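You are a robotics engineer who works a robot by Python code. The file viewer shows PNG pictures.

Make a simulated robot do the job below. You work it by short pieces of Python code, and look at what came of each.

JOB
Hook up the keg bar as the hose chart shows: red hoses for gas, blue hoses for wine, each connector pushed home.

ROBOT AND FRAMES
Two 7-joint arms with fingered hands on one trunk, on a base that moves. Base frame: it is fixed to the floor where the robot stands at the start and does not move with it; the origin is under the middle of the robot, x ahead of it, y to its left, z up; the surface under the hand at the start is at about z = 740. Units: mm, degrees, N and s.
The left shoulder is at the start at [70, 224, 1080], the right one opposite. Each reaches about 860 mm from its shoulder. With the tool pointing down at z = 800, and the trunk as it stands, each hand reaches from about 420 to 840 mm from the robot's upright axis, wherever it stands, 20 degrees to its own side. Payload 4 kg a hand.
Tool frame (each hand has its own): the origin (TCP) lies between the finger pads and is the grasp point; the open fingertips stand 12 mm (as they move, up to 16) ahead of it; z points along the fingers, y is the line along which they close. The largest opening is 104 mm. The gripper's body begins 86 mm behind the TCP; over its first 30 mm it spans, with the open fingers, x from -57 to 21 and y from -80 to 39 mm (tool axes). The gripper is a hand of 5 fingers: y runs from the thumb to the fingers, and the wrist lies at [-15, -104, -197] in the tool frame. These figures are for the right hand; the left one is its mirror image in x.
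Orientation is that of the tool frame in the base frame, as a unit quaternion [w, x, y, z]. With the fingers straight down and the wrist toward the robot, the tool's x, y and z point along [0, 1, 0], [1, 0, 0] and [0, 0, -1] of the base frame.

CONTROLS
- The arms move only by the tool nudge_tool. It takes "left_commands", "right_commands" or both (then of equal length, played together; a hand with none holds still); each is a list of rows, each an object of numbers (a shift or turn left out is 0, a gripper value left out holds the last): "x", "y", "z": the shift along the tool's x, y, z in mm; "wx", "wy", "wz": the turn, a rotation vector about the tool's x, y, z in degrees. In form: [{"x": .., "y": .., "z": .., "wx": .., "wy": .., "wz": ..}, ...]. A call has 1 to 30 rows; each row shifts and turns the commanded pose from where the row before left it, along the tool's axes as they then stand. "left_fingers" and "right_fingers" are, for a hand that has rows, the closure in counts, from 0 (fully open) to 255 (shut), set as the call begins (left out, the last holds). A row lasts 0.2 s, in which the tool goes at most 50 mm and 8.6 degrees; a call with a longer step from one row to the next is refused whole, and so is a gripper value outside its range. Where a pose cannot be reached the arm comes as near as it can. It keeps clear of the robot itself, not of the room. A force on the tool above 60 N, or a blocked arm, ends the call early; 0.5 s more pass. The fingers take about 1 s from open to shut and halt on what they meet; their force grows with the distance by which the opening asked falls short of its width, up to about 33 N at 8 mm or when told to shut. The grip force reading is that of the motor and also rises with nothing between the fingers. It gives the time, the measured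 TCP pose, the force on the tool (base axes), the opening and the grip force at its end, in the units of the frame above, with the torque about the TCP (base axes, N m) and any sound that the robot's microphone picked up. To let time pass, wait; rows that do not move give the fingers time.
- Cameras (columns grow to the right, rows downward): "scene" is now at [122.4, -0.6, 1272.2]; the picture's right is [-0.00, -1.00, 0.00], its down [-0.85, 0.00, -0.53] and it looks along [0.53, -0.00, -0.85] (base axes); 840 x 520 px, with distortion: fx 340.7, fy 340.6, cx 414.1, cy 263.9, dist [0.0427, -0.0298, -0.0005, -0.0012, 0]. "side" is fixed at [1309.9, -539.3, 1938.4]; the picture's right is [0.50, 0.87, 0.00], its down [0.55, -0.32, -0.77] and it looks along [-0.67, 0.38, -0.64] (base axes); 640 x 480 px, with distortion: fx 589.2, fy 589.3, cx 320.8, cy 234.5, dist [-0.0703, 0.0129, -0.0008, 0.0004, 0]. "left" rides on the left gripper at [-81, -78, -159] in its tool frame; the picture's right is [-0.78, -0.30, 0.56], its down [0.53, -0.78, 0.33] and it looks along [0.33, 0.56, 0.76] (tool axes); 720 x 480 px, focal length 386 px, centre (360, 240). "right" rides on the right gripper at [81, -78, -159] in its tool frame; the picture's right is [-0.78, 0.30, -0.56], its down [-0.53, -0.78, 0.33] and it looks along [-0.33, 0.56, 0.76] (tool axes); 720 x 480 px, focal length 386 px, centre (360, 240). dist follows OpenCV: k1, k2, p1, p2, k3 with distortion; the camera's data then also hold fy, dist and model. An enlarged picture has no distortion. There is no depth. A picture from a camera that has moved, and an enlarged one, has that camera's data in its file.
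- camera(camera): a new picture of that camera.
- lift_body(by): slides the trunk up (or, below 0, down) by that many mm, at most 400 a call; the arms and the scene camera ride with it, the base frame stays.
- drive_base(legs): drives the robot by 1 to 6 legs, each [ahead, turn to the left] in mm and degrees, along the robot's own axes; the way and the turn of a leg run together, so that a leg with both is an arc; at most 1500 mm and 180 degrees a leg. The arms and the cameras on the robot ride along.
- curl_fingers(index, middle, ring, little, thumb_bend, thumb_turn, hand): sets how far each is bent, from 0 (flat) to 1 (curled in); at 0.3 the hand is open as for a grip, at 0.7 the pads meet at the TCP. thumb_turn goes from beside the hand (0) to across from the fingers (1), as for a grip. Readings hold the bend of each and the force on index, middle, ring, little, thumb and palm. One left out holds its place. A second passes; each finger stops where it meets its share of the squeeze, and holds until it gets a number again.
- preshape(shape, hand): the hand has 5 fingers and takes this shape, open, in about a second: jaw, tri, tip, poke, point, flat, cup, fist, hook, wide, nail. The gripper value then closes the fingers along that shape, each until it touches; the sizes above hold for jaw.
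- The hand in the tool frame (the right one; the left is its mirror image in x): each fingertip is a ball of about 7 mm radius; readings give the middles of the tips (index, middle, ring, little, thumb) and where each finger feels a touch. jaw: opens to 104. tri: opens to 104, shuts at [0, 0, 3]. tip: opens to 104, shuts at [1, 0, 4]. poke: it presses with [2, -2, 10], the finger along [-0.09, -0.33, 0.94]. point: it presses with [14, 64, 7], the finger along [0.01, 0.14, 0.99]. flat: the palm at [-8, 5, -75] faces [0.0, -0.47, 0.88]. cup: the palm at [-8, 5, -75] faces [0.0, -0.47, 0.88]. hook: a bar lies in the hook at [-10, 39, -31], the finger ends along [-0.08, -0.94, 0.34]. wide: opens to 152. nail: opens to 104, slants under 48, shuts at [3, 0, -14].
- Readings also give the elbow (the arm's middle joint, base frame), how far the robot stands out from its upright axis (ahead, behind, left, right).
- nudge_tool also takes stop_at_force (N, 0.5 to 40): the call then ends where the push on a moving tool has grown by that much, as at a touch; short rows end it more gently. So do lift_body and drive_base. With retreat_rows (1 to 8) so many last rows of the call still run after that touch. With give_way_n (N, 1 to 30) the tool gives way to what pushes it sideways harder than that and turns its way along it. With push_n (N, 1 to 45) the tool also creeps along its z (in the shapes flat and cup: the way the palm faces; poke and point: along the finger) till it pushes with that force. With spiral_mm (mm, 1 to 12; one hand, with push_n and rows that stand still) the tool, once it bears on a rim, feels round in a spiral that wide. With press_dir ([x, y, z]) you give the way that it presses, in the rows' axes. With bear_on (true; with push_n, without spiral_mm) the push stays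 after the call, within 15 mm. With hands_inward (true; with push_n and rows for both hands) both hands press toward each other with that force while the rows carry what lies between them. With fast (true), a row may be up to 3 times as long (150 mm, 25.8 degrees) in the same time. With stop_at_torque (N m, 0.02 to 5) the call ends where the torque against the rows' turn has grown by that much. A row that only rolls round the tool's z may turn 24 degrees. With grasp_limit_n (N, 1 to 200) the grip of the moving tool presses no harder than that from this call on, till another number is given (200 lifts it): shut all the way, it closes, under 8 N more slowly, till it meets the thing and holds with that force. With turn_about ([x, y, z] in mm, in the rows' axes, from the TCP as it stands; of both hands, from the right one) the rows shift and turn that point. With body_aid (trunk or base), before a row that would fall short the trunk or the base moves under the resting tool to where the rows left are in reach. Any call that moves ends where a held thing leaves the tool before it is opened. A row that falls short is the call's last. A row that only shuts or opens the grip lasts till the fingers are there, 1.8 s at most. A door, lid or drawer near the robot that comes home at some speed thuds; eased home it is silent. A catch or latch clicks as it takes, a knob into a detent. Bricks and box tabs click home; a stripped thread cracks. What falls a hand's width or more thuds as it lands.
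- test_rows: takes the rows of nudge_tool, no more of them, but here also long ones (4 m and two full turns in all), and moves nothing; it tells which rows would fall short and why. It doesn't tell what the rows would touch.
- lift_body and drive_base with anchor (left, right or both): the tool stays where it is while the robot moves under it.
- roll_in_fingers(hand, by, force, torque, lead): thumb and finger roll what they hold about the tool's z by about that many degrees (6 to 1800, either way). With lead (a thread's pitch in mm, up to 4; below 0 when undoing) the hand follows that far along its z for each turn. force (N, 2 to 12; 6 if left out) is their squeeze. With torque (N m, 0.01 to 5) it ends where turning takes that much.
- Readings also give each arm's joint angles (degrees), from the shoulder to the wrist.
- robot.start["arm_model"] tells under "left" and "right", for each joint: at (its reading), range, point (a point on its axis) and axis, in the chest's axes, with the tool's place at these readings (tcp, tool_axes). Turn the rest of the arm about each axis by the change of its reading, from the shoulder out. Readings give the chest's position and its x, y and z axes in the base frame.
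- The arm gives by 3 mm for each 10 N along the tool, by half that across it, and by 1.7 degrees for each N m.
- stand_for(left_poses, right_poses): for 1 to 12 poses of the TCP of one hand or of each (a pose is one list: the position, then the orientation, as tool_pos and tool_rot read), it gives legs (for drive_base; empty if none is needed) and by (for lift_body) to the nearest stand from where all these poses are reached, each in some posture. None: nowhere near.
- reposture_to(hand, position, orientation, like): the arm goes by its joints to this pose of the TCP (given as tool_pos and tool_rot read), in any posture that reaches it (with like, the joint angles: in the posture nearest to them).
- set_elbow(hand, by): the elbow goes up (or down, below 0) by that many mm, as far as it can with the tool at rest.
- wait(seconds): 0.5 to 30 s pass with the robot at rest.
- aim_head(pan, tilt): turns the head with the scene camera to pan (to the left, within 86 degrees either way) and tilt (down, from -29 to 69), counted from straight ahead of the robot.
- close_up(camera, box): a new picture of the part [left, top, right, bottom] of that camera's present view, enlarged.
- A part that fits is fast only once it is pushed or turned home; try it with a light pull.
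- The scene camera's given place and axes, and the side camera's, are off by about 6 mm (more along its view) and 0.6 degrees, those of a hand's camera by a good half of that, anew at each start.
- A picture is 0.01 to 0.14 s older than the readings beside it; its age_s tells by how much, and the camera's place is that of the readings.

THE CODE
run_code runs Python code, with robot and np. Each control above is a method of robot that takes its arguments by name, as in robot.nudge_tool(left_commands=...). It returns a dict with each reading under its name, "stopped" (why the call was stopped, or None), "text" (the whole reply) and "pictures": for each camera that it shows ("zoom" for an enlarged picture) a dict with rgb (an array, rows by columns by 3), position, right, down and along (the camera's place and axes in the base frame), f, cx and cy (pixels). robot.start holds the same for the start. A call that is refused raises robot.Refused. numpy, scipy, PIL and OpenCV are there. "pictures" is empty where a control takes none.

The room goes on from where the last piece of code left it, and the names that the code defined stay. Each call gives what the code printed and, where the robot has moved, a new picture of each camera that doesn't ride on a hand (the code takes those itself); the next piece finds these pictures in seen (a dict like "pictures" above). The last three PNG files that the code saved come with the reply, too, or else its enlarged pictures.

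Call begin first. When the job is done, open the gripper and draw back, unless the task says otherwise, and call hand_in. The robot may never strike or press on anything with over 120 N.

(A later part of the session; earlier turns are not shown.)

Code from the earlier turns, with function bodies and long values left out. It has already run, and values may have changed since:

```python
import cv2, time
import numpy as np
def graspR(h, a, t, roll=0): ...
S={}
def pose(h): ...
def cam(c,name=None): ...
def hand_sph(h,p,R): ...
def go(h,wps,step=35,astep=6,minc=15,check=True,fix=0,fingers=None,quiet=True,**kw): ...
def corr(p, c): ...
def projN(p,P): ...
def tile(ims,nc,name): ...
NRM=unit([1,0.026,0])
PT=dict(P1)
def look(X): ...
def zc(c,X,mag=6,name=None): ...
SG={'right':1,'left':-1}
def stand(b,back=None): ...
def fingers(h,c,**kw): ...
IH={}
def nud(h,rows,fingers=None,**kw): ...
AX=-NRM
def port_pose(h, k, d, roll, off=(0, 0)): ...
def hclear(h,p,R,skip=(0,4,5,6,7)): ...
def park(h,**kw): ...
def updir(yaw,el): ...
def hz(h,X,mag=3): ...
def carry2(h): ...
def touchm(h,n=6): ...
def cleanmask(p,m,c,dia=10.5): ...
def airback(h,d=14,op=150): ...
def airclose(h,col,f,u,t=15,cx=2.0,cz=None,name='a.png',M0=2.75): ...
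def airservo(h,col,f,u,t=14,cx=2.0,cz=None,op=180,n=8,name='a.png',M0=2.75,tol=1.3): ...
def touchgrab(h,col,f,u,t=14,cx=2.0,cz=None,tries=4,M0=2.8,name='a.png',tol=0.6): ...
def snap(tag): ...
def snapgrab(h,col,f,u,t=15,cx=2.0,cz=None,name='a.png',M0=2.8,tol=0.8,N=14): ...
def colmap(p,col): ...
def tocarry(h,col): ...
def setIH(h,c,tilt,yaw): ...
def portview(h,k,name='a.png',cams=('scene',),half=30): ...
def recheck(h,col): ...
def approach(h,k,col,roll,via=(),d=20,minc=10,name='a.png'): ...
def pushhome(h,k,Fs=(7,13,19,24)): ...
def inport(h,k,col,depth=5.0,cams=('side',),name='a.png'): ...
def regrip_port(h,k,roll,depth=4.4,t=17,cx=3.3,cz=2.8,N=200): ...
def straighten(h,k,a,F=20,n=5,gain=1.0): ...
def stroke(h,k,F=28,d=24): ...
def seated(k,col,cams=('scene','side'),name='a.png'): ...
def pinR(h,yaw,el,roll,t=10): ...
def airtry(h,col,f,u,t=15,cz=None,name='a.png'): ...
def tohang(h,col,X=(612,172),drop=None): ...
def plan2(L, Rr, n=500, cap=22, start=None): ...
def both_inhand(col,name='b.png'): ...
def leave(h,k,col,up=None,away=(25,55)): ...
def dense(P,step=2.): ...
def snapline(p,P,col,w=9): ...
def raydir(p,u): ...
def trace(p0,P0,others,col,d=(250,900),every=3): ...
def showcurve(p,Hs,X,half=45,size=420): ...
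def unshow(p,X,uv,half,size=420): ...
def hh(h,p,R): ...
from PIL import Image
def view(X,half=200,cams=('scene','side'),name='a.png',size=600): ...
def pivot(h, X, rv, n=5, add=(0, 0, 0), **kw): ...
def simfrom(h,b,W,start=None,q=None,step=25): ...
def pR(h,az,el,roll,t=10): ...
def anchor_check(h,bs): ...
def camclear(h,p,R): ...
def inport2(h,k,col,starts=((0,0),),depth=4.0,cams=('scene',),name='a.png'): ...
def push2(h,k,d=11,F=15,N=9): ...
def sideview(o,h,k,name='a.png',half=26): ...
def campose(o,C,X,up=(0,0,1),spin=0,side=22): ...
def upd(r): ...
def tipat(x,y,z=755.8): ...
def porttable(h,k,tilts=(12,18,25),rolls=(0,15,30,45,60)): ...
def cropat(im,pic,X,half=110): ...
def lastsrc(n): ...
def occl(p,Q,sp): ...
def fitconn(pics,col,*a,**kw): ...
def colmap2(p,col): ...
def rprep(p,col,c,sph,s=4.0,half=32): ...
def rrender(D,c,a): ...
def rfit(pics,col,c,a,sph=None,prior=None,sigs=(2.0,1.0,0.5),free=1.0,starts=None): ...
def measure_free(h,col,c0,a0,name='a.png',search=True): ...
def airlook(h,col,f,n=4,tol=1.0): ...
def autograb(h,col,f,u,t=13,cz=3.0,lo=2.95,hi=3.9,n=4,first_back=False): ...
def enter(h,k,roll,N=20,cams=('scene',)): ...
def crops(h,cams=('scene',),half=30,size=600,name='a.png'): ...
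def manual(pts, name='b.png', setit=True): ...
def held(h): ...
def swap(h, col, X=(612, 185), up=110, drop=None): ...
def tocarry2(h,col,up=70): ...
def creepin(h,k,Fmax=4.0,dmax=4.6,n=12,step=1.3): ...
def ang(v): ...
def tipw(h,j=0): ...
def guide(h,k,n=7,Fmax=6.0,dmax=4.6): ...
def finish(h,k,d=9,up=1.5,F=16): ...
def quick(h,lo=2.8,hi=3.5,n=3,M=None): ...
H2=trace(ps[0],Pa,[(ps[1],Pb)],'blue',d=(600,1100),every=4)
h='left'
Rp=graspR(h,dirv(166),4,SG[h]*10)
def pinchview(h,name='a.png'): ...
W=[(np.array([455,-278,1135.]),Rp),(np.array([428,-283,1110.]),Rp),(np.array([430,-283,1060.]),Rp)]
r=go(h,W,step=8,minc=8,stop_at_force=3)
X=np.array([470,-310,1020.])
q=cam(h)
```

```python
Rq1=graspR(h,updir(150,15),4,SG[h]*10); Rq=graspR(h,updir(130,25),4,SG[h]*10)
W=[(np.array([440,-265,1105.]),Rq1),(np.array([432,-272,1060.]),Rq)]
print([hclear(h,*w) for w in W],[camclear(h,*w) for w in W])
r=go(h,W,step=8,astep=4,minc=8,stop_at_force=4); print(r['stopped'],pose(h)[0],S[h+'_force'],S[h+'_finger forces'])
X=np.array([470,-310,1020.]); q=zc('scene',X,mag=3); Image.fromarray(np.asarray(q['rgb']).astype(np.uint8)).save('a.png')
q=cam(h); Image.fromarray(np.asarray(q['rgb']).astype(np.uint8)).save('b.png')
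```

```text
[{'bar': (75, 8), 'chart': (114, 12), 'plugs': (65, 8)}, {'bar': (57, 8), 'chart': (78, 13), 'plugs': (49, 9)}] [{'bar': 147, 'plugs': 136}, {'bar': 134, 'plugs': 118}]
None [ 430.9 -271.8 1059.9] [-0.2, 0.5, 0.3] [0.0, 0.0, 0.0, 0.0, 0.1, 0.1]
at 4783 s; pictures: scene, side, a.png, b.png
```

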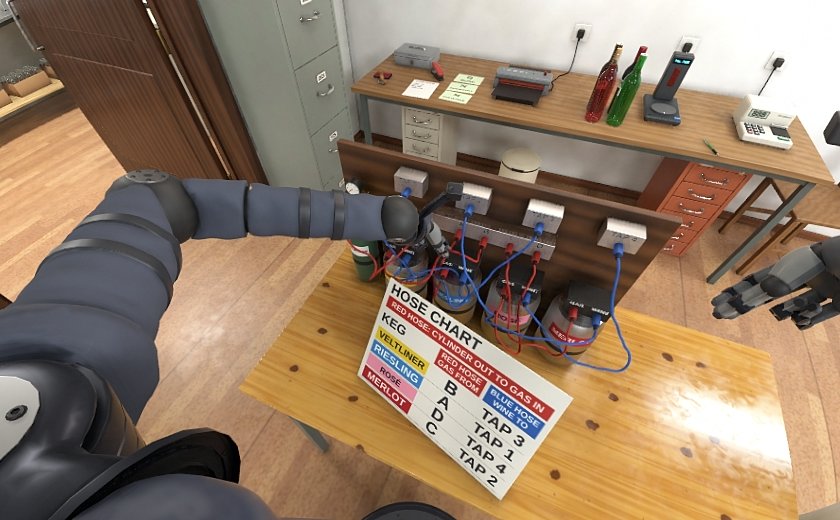

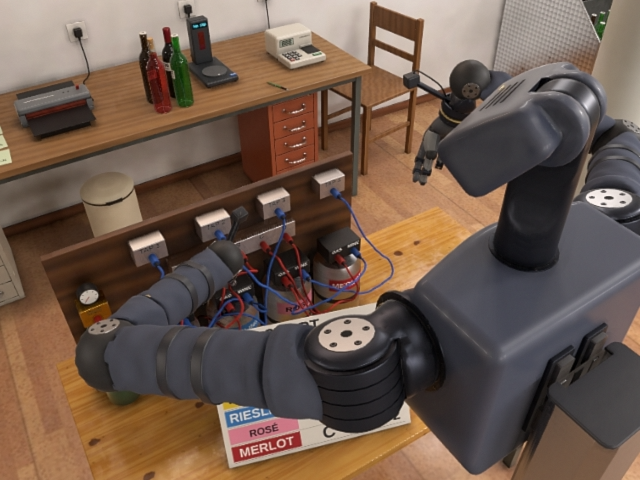

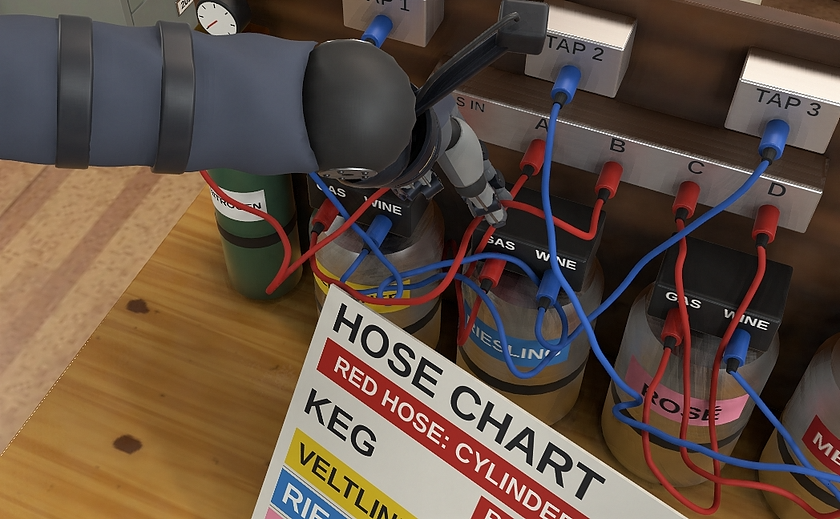

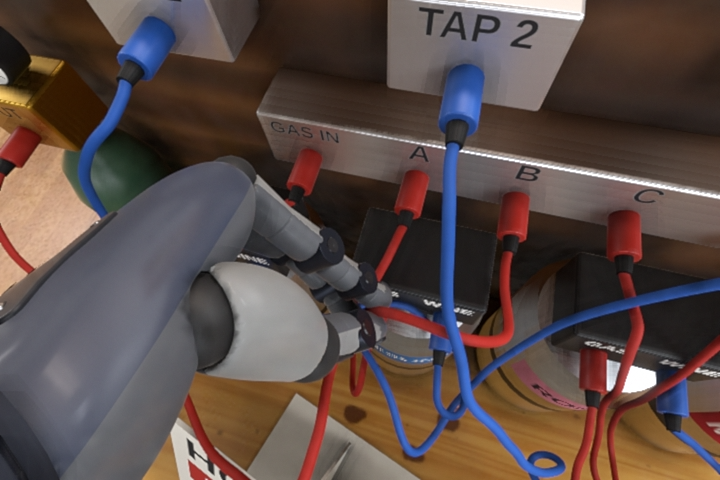

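```python
qs=zc('scene',X,mag=3); qh=q
Pa=np.array([(468,228),(458,262),(440,290),(420,300),(385,302),(350,293),(322,278),(312,258)],float)
Pb=np.array([(330,375),(322,420),(308,465),(303,479)],float); Pc=np.array([(188,400),(195,425),(215,452),(245,477)],float)
qq=corr(qh,'left') if 'corr' in globals() and False else qh
print(trace(qq,Pb,[(qs,Pa)],'red',d=(120,400),every=3).round(0))
print(trace(qq,Pc,[(qs,Pa)],'red',d=(120,400),every=3).round(0))
```

```text
[[ 463. -288. 1004.    0.]
 [ 474. -284. 1021.    0.]
 [ 482. -281. 1032.    0.]
 [ 490. -280. 1033.    0.]
 [ 498. -278. 1041.    0.]
 [ 504. -277. 1047.    0.]]
[[ 503. -366. 1002.    0.]
 [ 509. -354. 1010.    0.]
 [ 515. -344. 1015.    0.]
 [ 519. -334. 1020.    0.]
 [ 522. -323. 1025.    0.]
 [ 522. -312. 1030.    0.]]
at 4783 s; pictures: 7213_zoom.png
```

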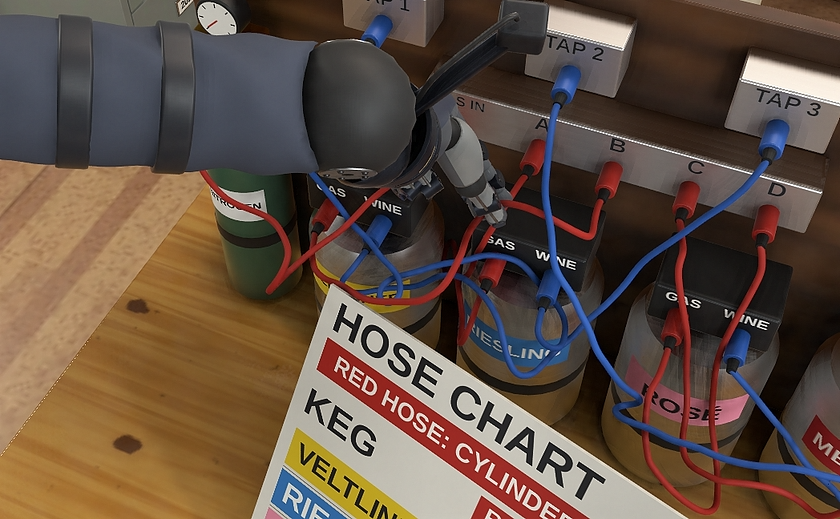

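```python
Rq2=graspR(h,updir(118,48),4,SG[h]*5)
W=[(np.array([420,-258,1062.]),Rq2)]
print([hclear(h,*w) for w in W],[camclear(h,*w) for w in W])
r=go(h,W,step=8,astep=4,minc=8,stop_at_force=4); print(r['stopped'],pose(h)[0],S[h+'_force'],S[h+'_finger forces'],S['left_joint angles'])
qs=zc('scene',X,mag=3); Image.fromarray(np.asarray(qs['rgb']).astype(np.uint8)).save('a.png')
qh=cam(h); Image.fromarray(np.asarray(qh['rgb']).astype(np.uint8)).save('b.png')
```

```text
[{'bar': (48, 8), 'chart': (77, 19), 'plugs': (41, 9)}] [{'bar': 139, 'plugs': 120}]
None [ 419.9 -259.5 1063.3] [0.8, -0.3, 0.4] [0.0, 0.0, 0.1, 0.0, 0.0, 0.0] [59.7, 50.1, -87.6, 95.7, 14.7, -24.3, 130.3]
at 4785 s; pictures: scene, side, a.png, b.png
```

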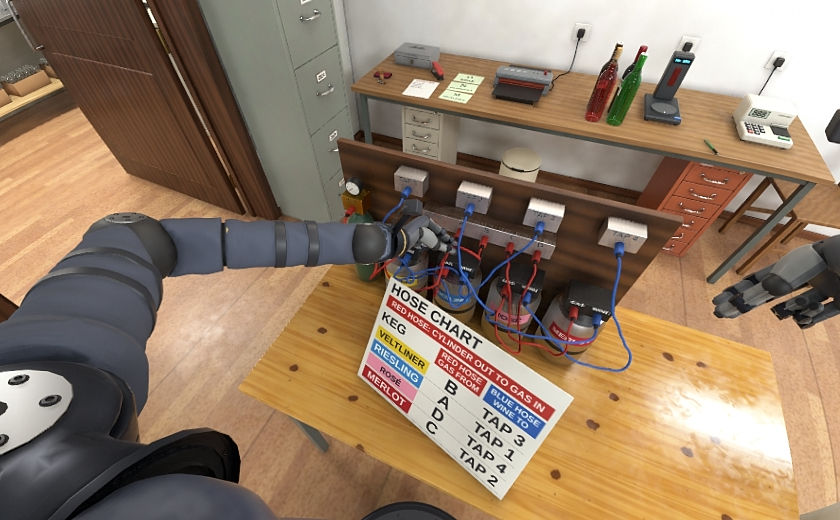

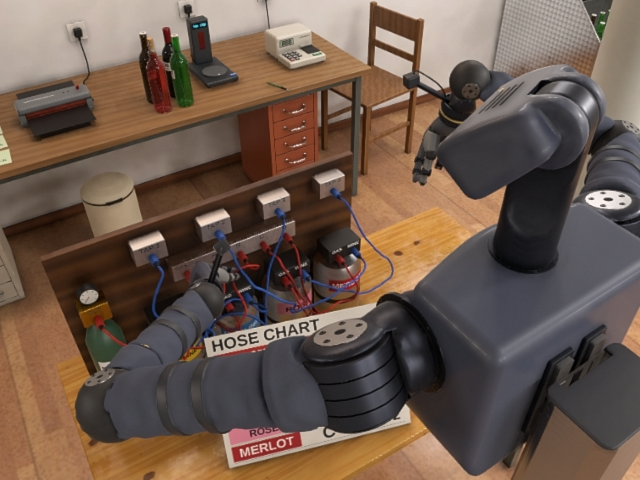

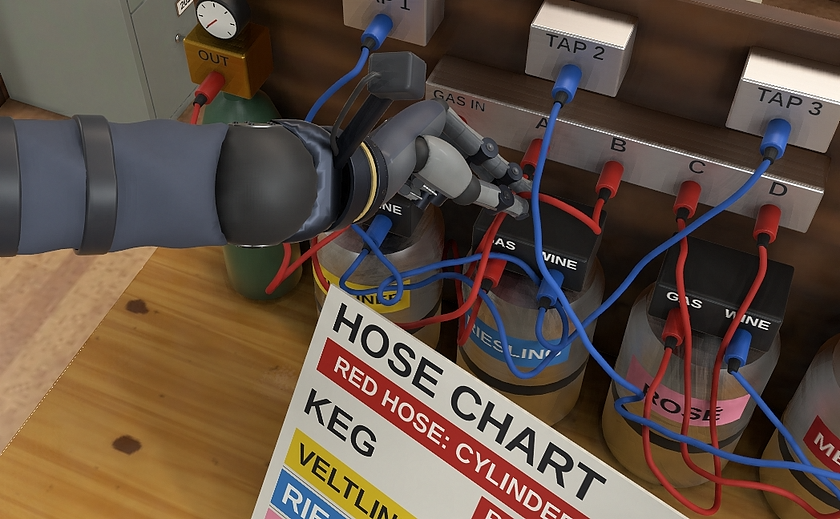

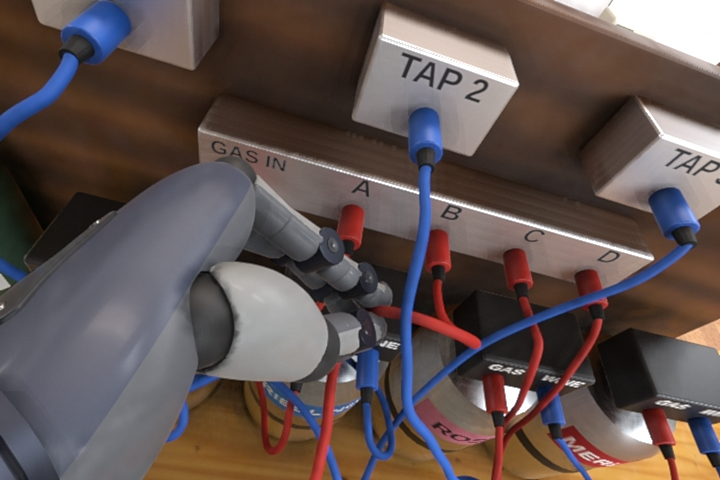

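```python
W=[(np.array([424,-266,1035.]),Rq2)]
print([hclear(h,*w) for w in W],[camclear(h,*w) for w in W])
r=go(h,W,step=8,astep=4,minc=8,stop_at_force=4); print(r['stopped'],pose(h)[0],S[h+'_force'])
nud(h,[{}]*5,180); p,R=pose(h); print(R[:,2])
r=go(h,[(p-R[:,2]*45+[0,0,10],R)],step=8,minc=8,stop_at_force=3); print(r['stopped'],pose(h)[0],S[h+'_force'],S[h+'_finger forces'])
qs=zc('scene',X,mag=3); Image.fromarray(np.asarray(qs['rgb']).astype(np.uint8)).save('a.png')
qh=cam(h); Image.fromarray(np.asarray(qh['rgb']).astype(np.uint8)).save('b.png')
```

```text
[{'bar': (41, 10), 'chart': (52, 19), 'plugs': (26, 9)}] [{'bar': 125, 'plugs': 119}]
None [ 422.8 -265.4 1032.7] [0.5, -0.4, 0.3]
[-0.29  0.74 -0.61]
None [ 436.5 -296.8 1070.3] [-0.7, -0.7, -0.6] [0.1, 0.0, 0.1, 0.0, 0.0, 0.1]
at 4791 s; pictures: scene, side, a.png, b.png
```

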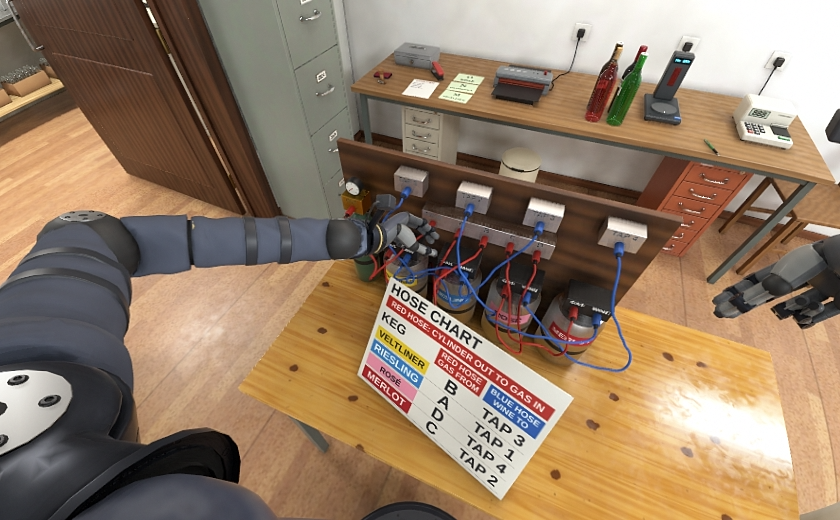

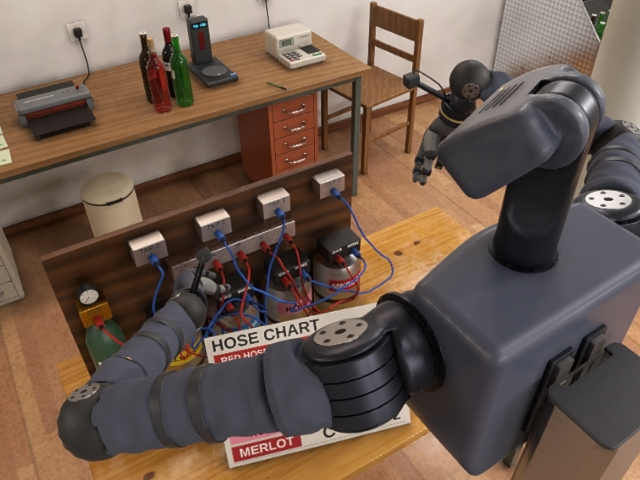

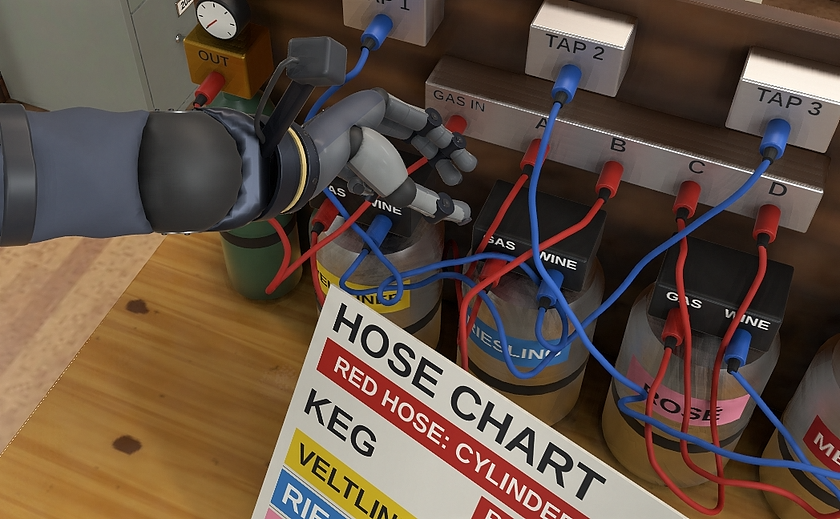

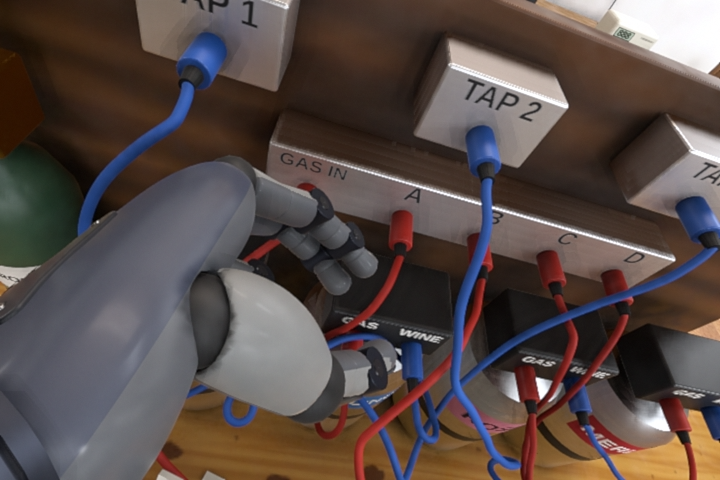

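```python
p,R=pose(h); r=go(h,[(p+[20,-10,110],R),park('left',lat=300,ahead=400,dz=-20)],minc=15,stop_at_force=4); print(r['stopped'])
r=upd(robot.drive_base(legs=[[-70,0]])); stand((1110,-230,182,1400))
look([380,-230,1010])
COL={k:('red' if k in('OUT','IN','A','B','C','D','VG','RiG','RoG','MG') else 'blue') for k in PT}
print(list(PT))
ims=[]
for k_ in ['OUT','IN','A','B','C','D','VG','RiG','RoG','MG','T1','T2','T3','T4','VW','RiW','RoW','MW']:
    ims.append(seated(k_,COL[k_],cams=('scene',),name=None)[0])
tile(ims,6,'a.png')
qs=zc('scene',[400,-230,990],mag=1.9); Image.fromarray(np.asarray(qs['rgb']).astype(np.uint8)).save('b.png')
```

```text
None
drive clear [(219, False), (236, True)] end 236
base [1108.4, -237.8, -177.3]
['OUT', 'T1', 'IN', 'B', 'C', 'D', 'T4', 'T3', 'VW', 'RiG', 'RiW', 'RoG', 'RoW', 'MG', 'MW', 'T2', 'A', 'VG']
OUT seated: out 12.9 right 0.8 up 0.0 [73]
IN seated: out 12.4 right 0.8 up 0.0 [55]
A seated: out 12.6 right 0.5 up 0.0 [58]
B seated: out 14.2 right 0.4 up 0.0 [67]
C seated: out 11.9 right 0.9 up 0.0 [63]
D seated: out 13.3 right 0.6 up 0.0 [68]
VG seated: out 11.6 right 0.2 up 0.0 [67]
RiG seated: out 11.9 right 0.9 up 0.0 [36]
RoG seated: out 11.9 right -0.5 up 0.0 [43]
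MG seated: out 11.9 right 1.0 up 0.0 [51]
T1 seated: out 12.5 right 0.6 up -0.0 [77]
T2 seated: out 13.9 right 1.1 up 0.0 [77]
T3 seated: out 13.7 right -0.4 up 0.0 [77]
T4 seated: out 14.3 right -0.4 up -0.0 [78]
VW seated: out 11.6 right 0.5 up 0.0 [56]
RiW seated: out 12.8 right 0.7 up 0.0 [43]
RoW seated: out 12.8 right 0.8 up 0.0 [57]
MW seated: out 11.9 right -0.2 up 0.0 [78]
at 4820 s; pictures: scene, side, a.png, b.png
```

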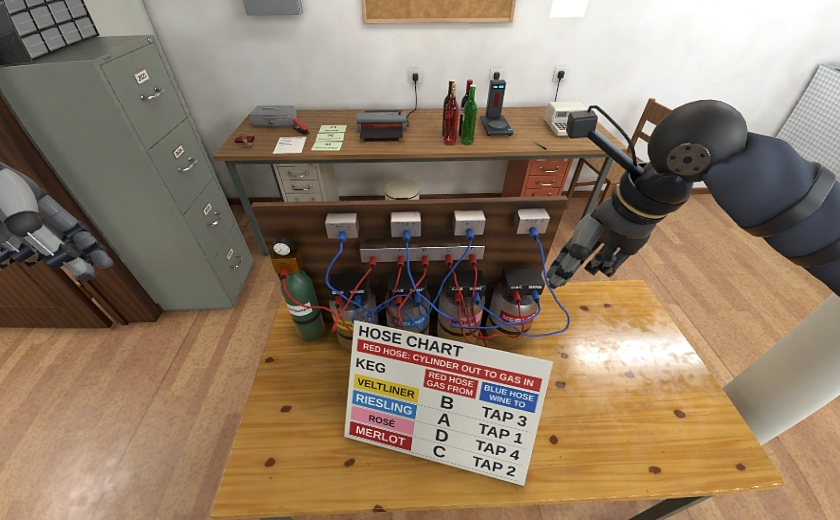

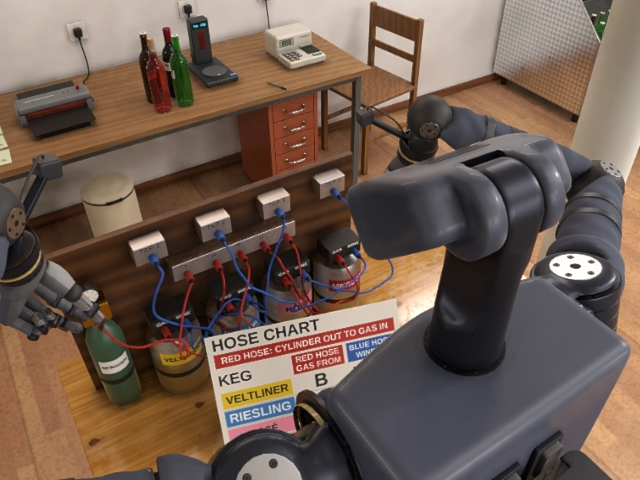

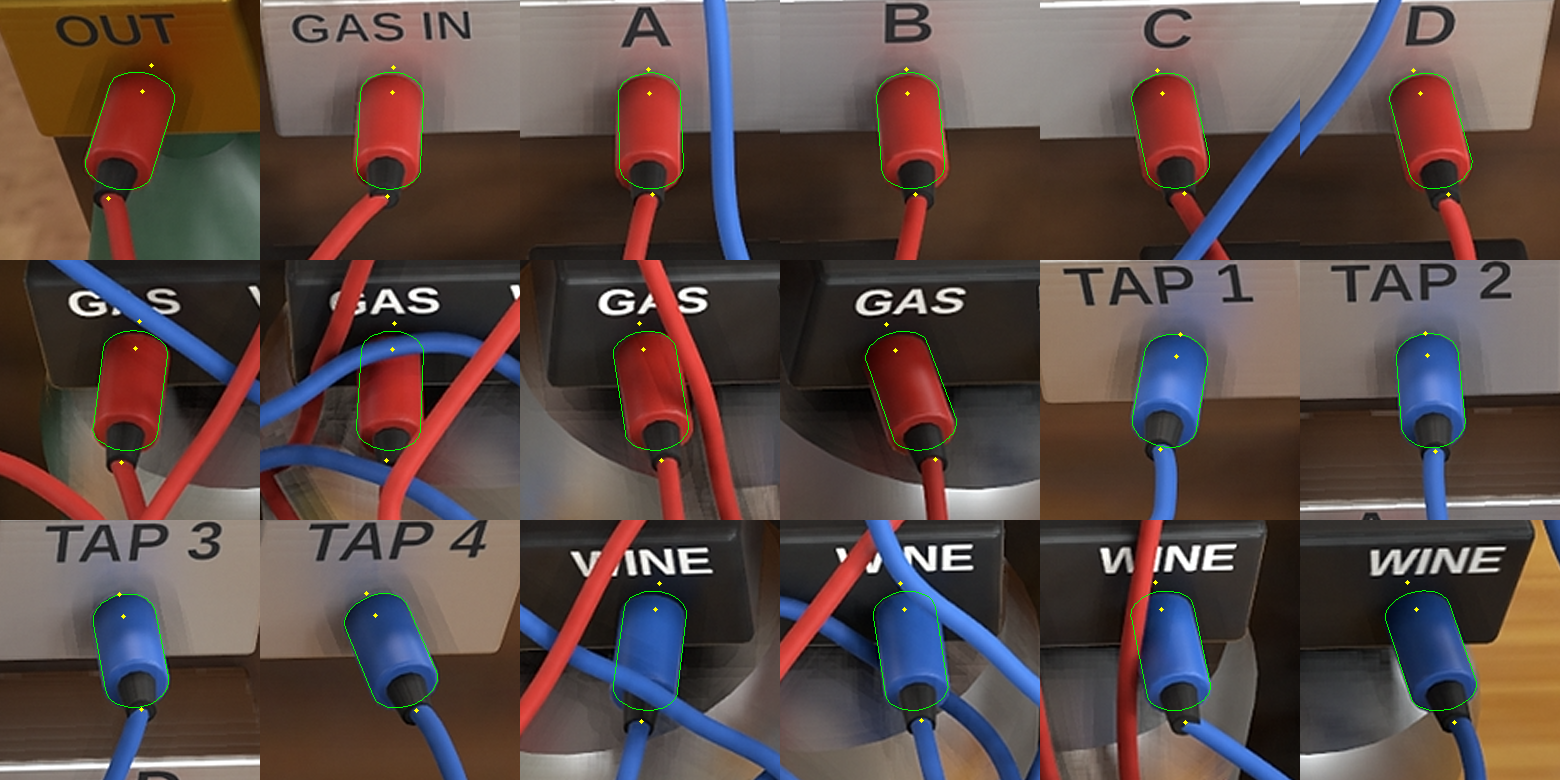

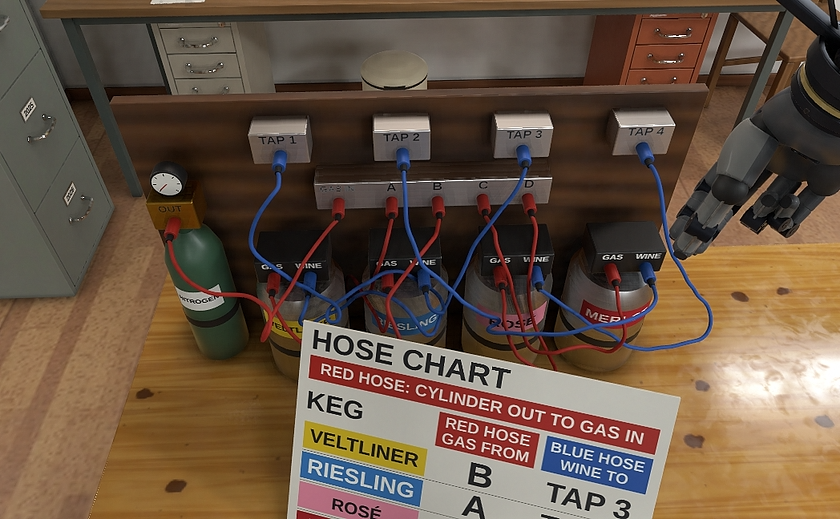

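```python
h='right'; stand((1040,-230,182,1430))
def campose(h,C,t=18,roll=15):
    R=graspR(h,AX,t,SG[h]*roll); off=np.array([81*SG[h],-78,-159.]); return np.array(C,float)-R@off,R
def gapviews(keys,C):
    p,R=campose(h,C); r=go(h,[(p,R)],minc=20,stop_at_force=4); print(r['stopped'],p.round(0)); ims=[]
    for k_ in keys:
        Xk=PT[k_]+NRM*10; q=hz(h,Xk,6); im=np.asarray(q['rgb']).astype(np.uint8); kk=q['f']/((Xk-q['position'])@q['along']); u_=projN(q,Xk); s_=300/(56*kk)
        M=np.float32([[s_,0,150-s_*u_[0]],[0,s_,150-s_*u_[1]]]); im=cv2.warpAffine(im,M,(300,300),flags=cv2.INTER_CUBIC); im=(255*(im/255.)**0.7).astype(np.uint8); cv2.putText(im,k_,(5,20),0,0.7,(0,255,0),2); ims.append(im)
    return ims
p,R=campose(h,[410,-250,1420]); print(p,hclear(h,p,R))
ims=gapviews(['VG','VW','RiG','RiW','RoG','RoW'],[408,-230,1420])
ims+=gapviews(['IN','A','B','C','D','T2'],[345,-170,1440])
tile(ims,6,'a.png')
```

```text
drive clear [(235, False), (192, True)] end 235
base [1037.9, -228.8, -177.8]
[ 437.12 -219.56 1229.57] {'bar': (144, 1), 'chart': (236, 12), 'plugs': (146, 1)}
None [ 435. -200. 1230.]
None [ 372. -140. 1250.]
at 4838 s; pictures: scene, side, a.png
```

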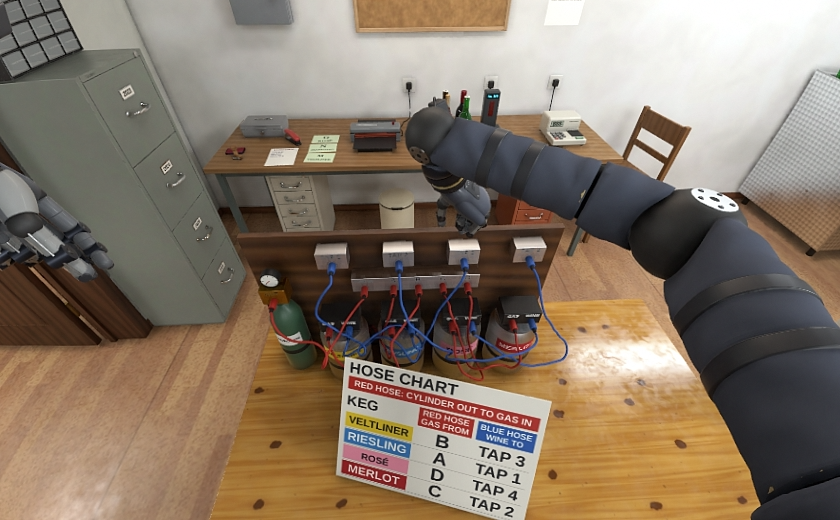

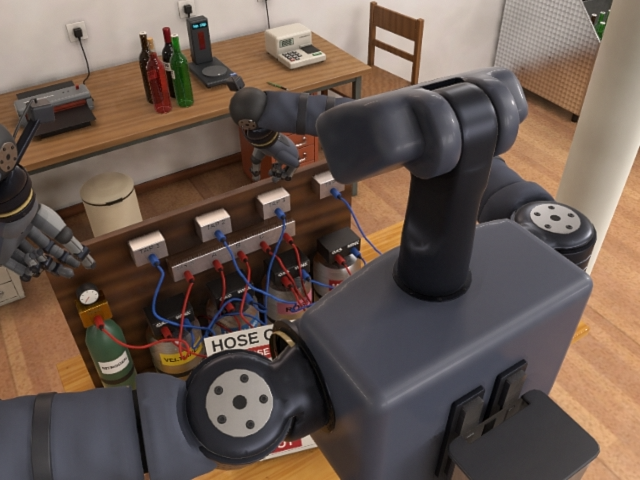

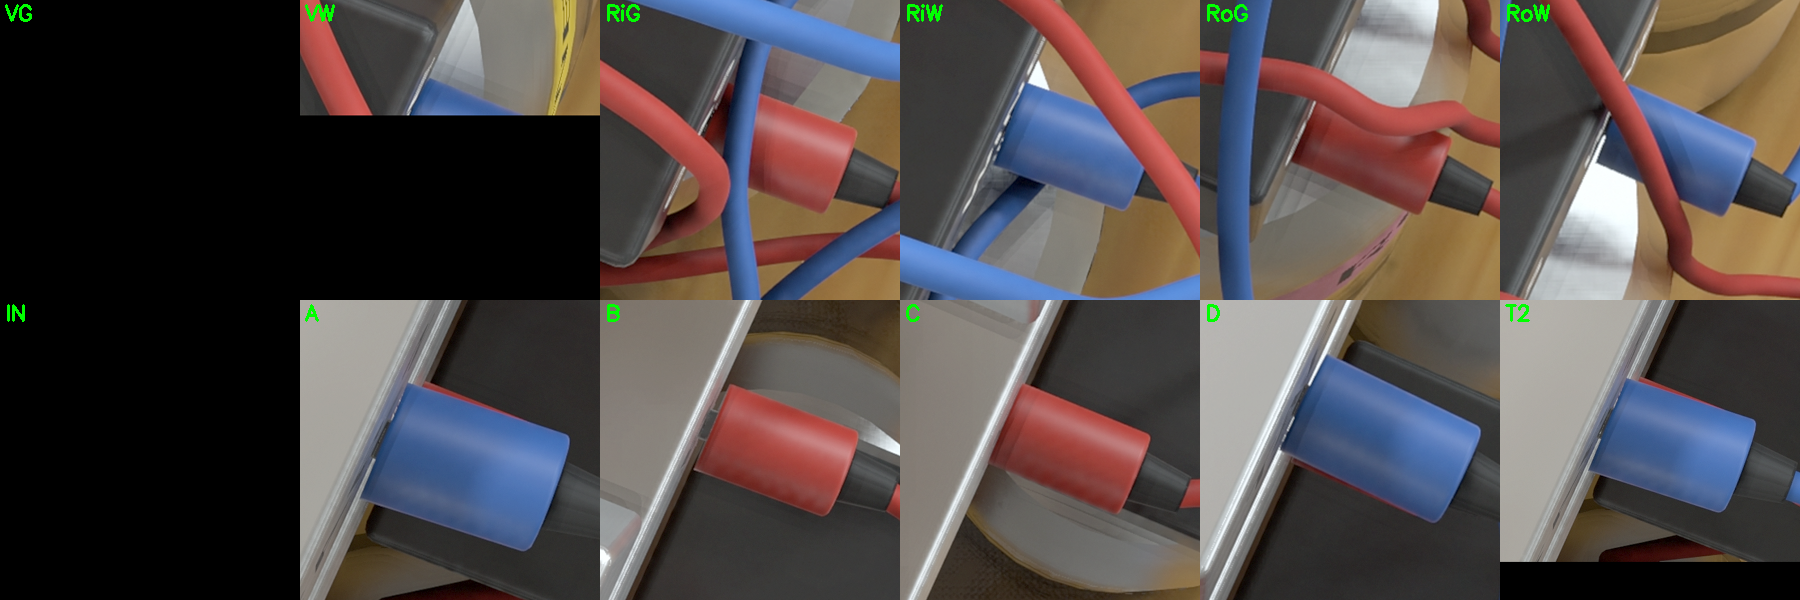

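```python
print({k_:PT[k_].round(0).tolist() for k_ in PT})
def gapview(h,k_,dy=0,dx=5,H=1420,size=300,span=44,move=True):
    if move:
        p,R=campose(h,[PT[k_][0]+dx,PT[k_][1]+dy,H]); r=go(h,[(p,R)],minc=20,stop_at_force=4)
        if r['stopped']: raise Exception('stopped')
    Xk=PT[k_]+NRM*8; q=hz(h,Xk,6); im=np.asarray(q['rgb']).astype(np.uint8); kk=q['f']/((Xk-q['position'])@q['along']); u_=projN(q,Xk); s_=size/(span*kk)
    d_=projN(q,Xk+NRM*10)-u_; th=np.arctan2(d_[1],d_[0]); c_,sn=np.cos(th)*s_,np.sin(th)*s_; A_=np.array([[c_,sn],[-sn,c_]])
    M=np.c_[A_,np.array([size/2,size/2])-A_@u_].astype(np.float32); im=cv2.warpAffine(im,M,(size,size),flags=cv2.INTER_CUBIC); im=(255*(im/255.)**0.7).astype(np.uint8); cv2.putText(im,k_,(5,20),0,0.7,(0,255,0),2)
    cv2.line(im,(size-10-int(5*size/span),size-8),(size-10,size-8),(0,255,0),2); return im
G={}
for k_,dy in (('T4',0),('MW',10),('MG',-25),('RoW',10),('D',50),('T3',0),('RoG',-15),('C',-10),('B',20),('RiW',10),('T2',0),('A',-50),('RiG',-30)):
    G[k_]=gapview('right',k_,dy,H=1400)
tile(list(G.values())+[np.zeros((300,300,3),np.uint8)]*2,5,'a.png')
```

```text
{'OUT': [367.0, -545.0, 1032.0], 'T1': [338.0, -401.0, 1116.0], 'IN': [336.0, -336.0, 1036.0], 'B': [332.0, -206.0, 1036.0], 'C': [331.0, -146.0, 1036.0], 'D': [329.0, -85.0, 1036.0], 'T4': [326.0, 50.0, 1116.0], 'T3': [330.0, -100.0, 1116.0], 'VW': [397.0, -375.0, 958.0], 'RiG': [394.0, -273.0, 958.0], 'RiW': [393.0, -225.0, 958.0], 'RoG': [390.0, -123.0, 958.0], 'RoW': [389.0, -75.0, 958.0], 'MG': [386.0, 27.0, 958.0], 'MW': [385.0, 75.0, 958.0], 'T2': [334.0, -251.0, 1116.0], 'A': [334.0, -266.0, 1036.0], 'VG': [398.0, -423.0, 958.0]}
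at 4883 s; pictures: scene, side, a.png
```

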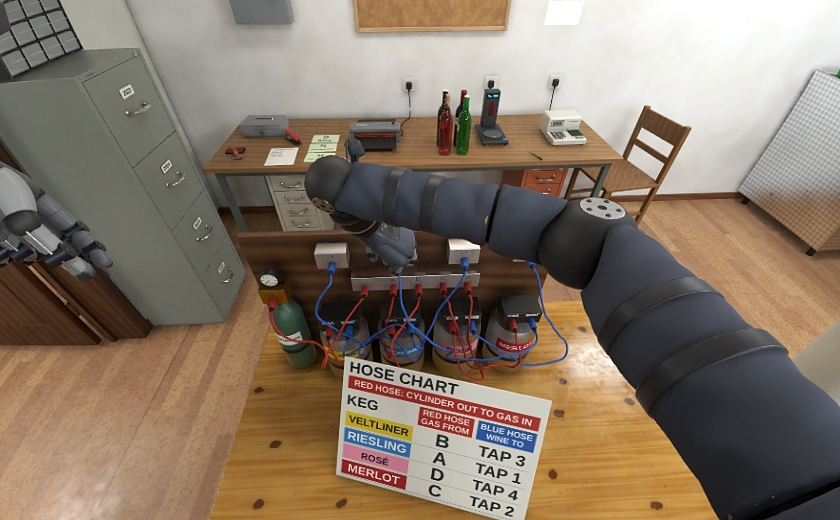

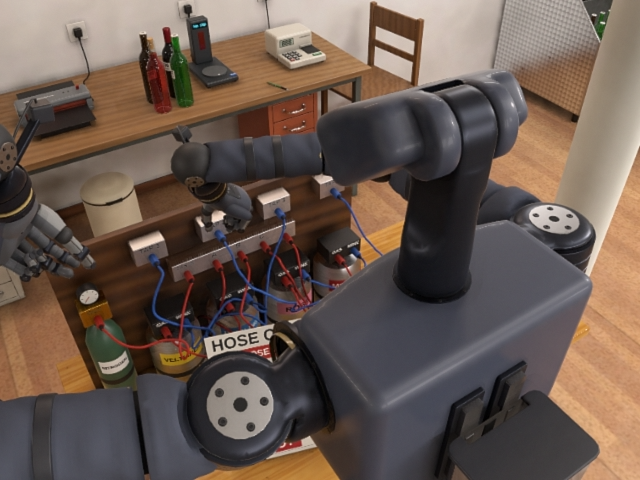

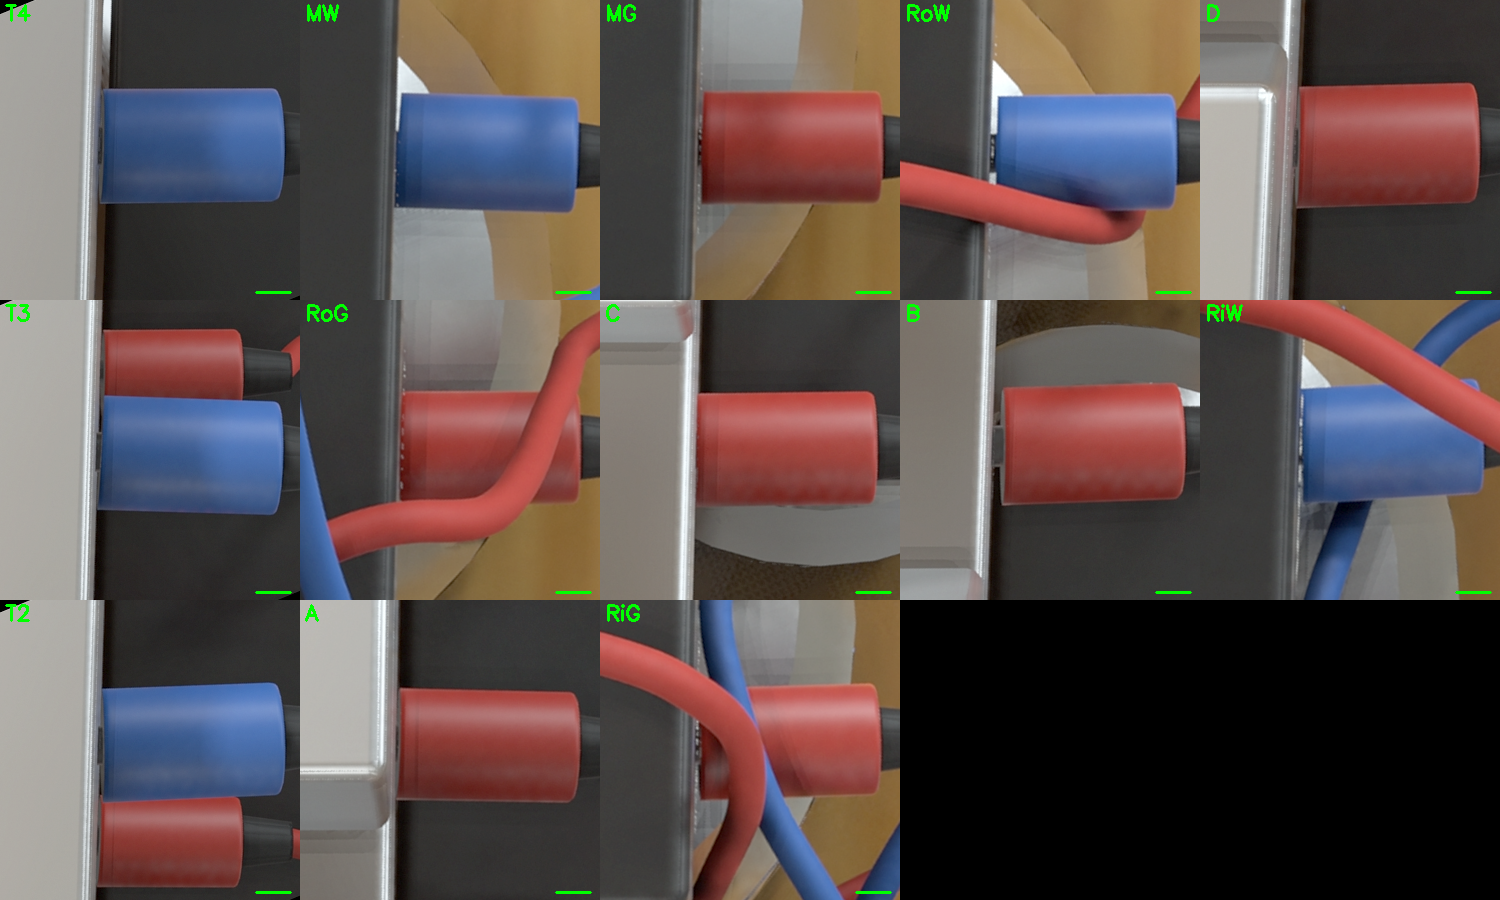

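```python
G2={}
go('right',[park('right')],minc=15)
h='left'
go('left',[campose('left',[420,-400,1430])],minc=20)
for k_,dy in (('VW',0),('VG',-15),('IN',0),('T1',0),('OUT',0)):
    G2[k_]=gapview('left',k_,dy,H=1400,dx=(9 if k_=='OUT' else 5))
tile(list(G2.values()),5,'a.png')
go('left',[park('left',lat=300,ahead=400,dz=-20)],minc=15)
for hh in ('right','left'):
  for t_ in (18,28):
    setIH(hh,[SG[hh]*9.5,0.3,5.2],t_,0)
    for ro_ in (-10,0,10,20,35):
        p,R=port_pose(hh,'B',-8,ro_); C,r=hand_sph(hh,p,R); D=(np.linalg.norm(C[:,None]-H2[None,2:,:3],axis=2)-r[:,None]).min()
        print(hh,t_,ro_,hclear(hh,p,R),camclear(hh,p,R),'T2 hose',round(D))
  IH.pop(hh)
```

```text
right 18 -10 {'bar': (20, 8), 'chart': (136, 13), 'plugs': (-1, 3)} {'bar': 25, 'plugs': 17} T2 hose 5
right 18 0 {'bar': (17, 8), 'chart': (137, 13), 'plugs': (-7, 3)} {'bar': 38, 'plugs': 19} T2 hose 4
right 18 10 {'bar': (16, 8), 'chart': (138, 13), 'plugs': (-2, 3)} {'bar': 38, 'plugs': 27} T2 hose 11
right 18 20 {'bar': (16, 8), 'chart': (138, 12), 'plugs': (6, 8)} {'bar': 38, 'plugs': 40} T2 hose 22
right 18 35 {'bar': (16, 8), 'chart': (137, 12), 'plugs': (-7, 8)} {'bar': 49, 'plugs': 62} T2 hose 35
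right 28 -10 {'bar': (24, 1), 'chart': (117, 21), 'plugs': (11, 3)} {'bar': 46, 'plugs': 28} T2 hose -4
right 28 0 {'bar': (23, 8), 'chart': (126, 19), 'plugs': (7, 3)} {'bar': 53, 'plugs': 29} T2 hose -9
right 28 10 {'bar': (23, 8), 'chart': (128, 19), 'plugs': (8, 3)} {'bar': 56, 'plugs': 34} T2 hose 0
right 28 20 {'bar': (23, 8), 'chart': (128, 17), 'plugs': (7, 8)} {'bar': 56, 'plugs': 44} T2 hose 12
right 28 35 {'bar': (23, 8), 'chart': (125, 17), 'plugs': (-6, 8)} {'bar': 63, 'plugs': 63} T2 hose 29
left 18 -10 {'bar': (20, 8), 'chart': (131, 12), 'plugs': (6, 14)} {'bar': 24, 'plugs': 26} T2 hose 8
left 18 0 {'bar': (17, 8), 'chart': (128, 12), 'plugs': (-5, 14)} {'bar': 38, 'plugs': 42} T2 hose -2
left 18 10 {'bar': (16, 8), 'chart': (126, 12), 'plugs': (-3, 14)} {'bar': 46, 'plugs': 58} T2 hose -8
left 18 20 {'bar': (16, 8), 'chart': (119, 17), 'plugs': (4, 18)} {'bar': 39, 'plugs': 44} T2 hose -4
left 18 35 {'bar': (16, 8), 'chart': (110, 17), 'plugs': (-8, 8)} {'bar': 38, 'plugs': 25} T2 hose -4
left 28 -10 {'bar': (24, 1), 'chart': (121, 17), 'plugs': (12, 14)} {'bar': 36, 'plugs': 39} T2 hose 6
left 28 0 {'bar': (23, 8), 'chart': (117, 17), 'plugs': (5, 14)} {'bar': 53, 'plugs': 51} T2 hose -2
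left 28 10 {'bar': (23, 8), 'chart': (111, 17), 'plugs': (7, 14)} {'bar': 64, 'plugs': 64} T2 hose -10
left 28 20 {'bar': (23, 8), 'chart': (106, 17), 'plugs': (6, 8)} {'bar': 58, 'plugs': 51} T2 hose -5
left 28 35 {'bar': (23, 8), 'chart': (99, 17), 'plugs': (-6, 8)} {'bar': 56, 'plugs': 35} T2 hose -16
at 4911 s; pictures: scene, side, a.png
```

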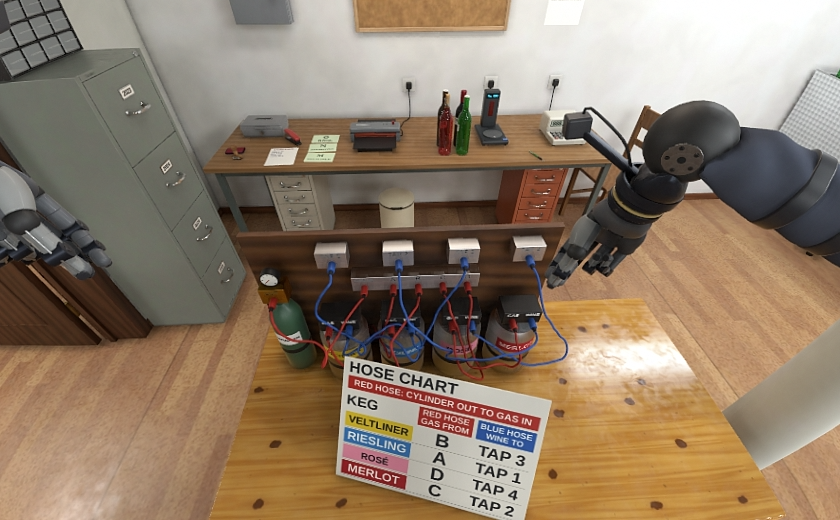

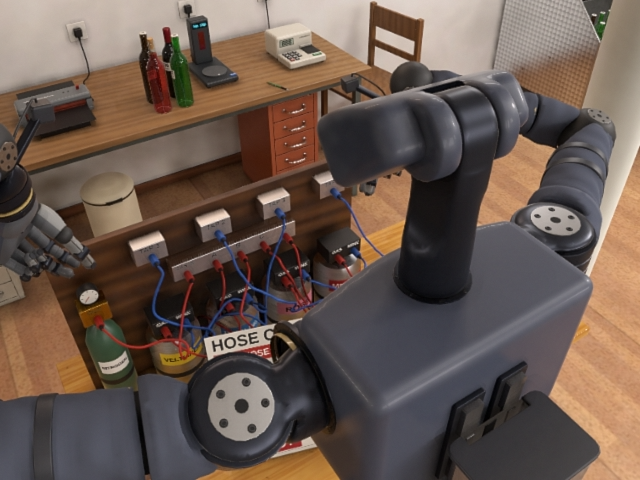

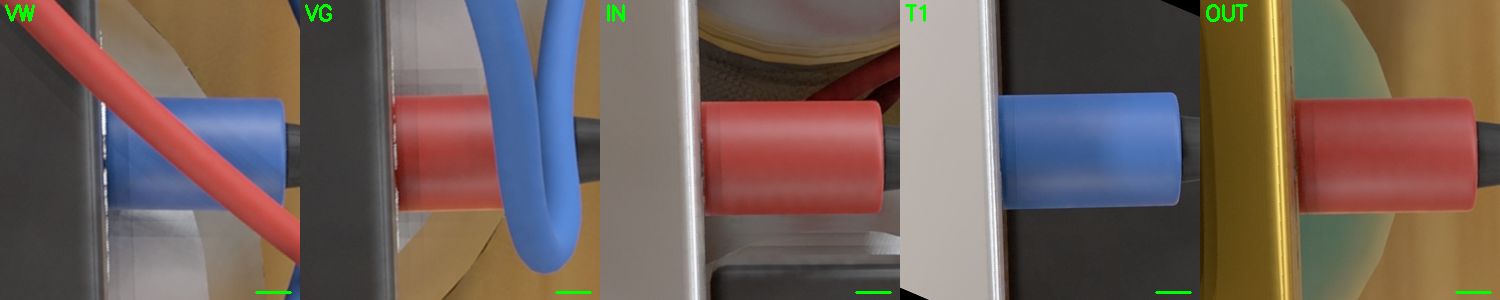

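```python
h,k,ro='right','B',19; fingers(h,190); setIH(h,[9.5,0.3,5.2],22,0); p,R=port_pose(h,k,-7.4,ro); look(PT[k]+[20,0,0])
W=[(p+[70,15,150],R),(p+[45,8,50],R),(p+[14,4,22],R)]
print([hclear(h,*w) for w in W])
r=go(h,W,step=12,minc=4,stop_at_force=3); print(r['stopped'],S[h+'_force'],S[h+'_finger forces'])
if not r['stopped']:
    print(regrip_port(h,k,ro,depth=7.4,t=22,cx=9.5,cz=5.2)); print(S[h+'_force'],S[h+'_finger forces'])
portview(h,k,name='c.png',cams=('scene',),half=34)
```

```text
[{'bar': (108, 8), 'chart': (195, 12), 'plugs': (108, 8)}, {'bar': (67, 8), 'chart': (123, 12), 'plugs': (42, 1)}, {'bar': (35, 8), 'chart': (131, 12), 'plugs': (15, 2)}]
None [-0.1, 0.2, 0.5] [0.1, 0.0, 0.0, 0.0, 0.0, 0.0]
regrip err [-0.5 -1.2 -0.1]
regrip err [-0.   0.5 -0.5]
True
[0.0, -0.3, -0.2] [0.0, 0.0, 0.1, 0.0, 0.0, 0.1]
at 4932 s; pictures: scene, side, c.png
```

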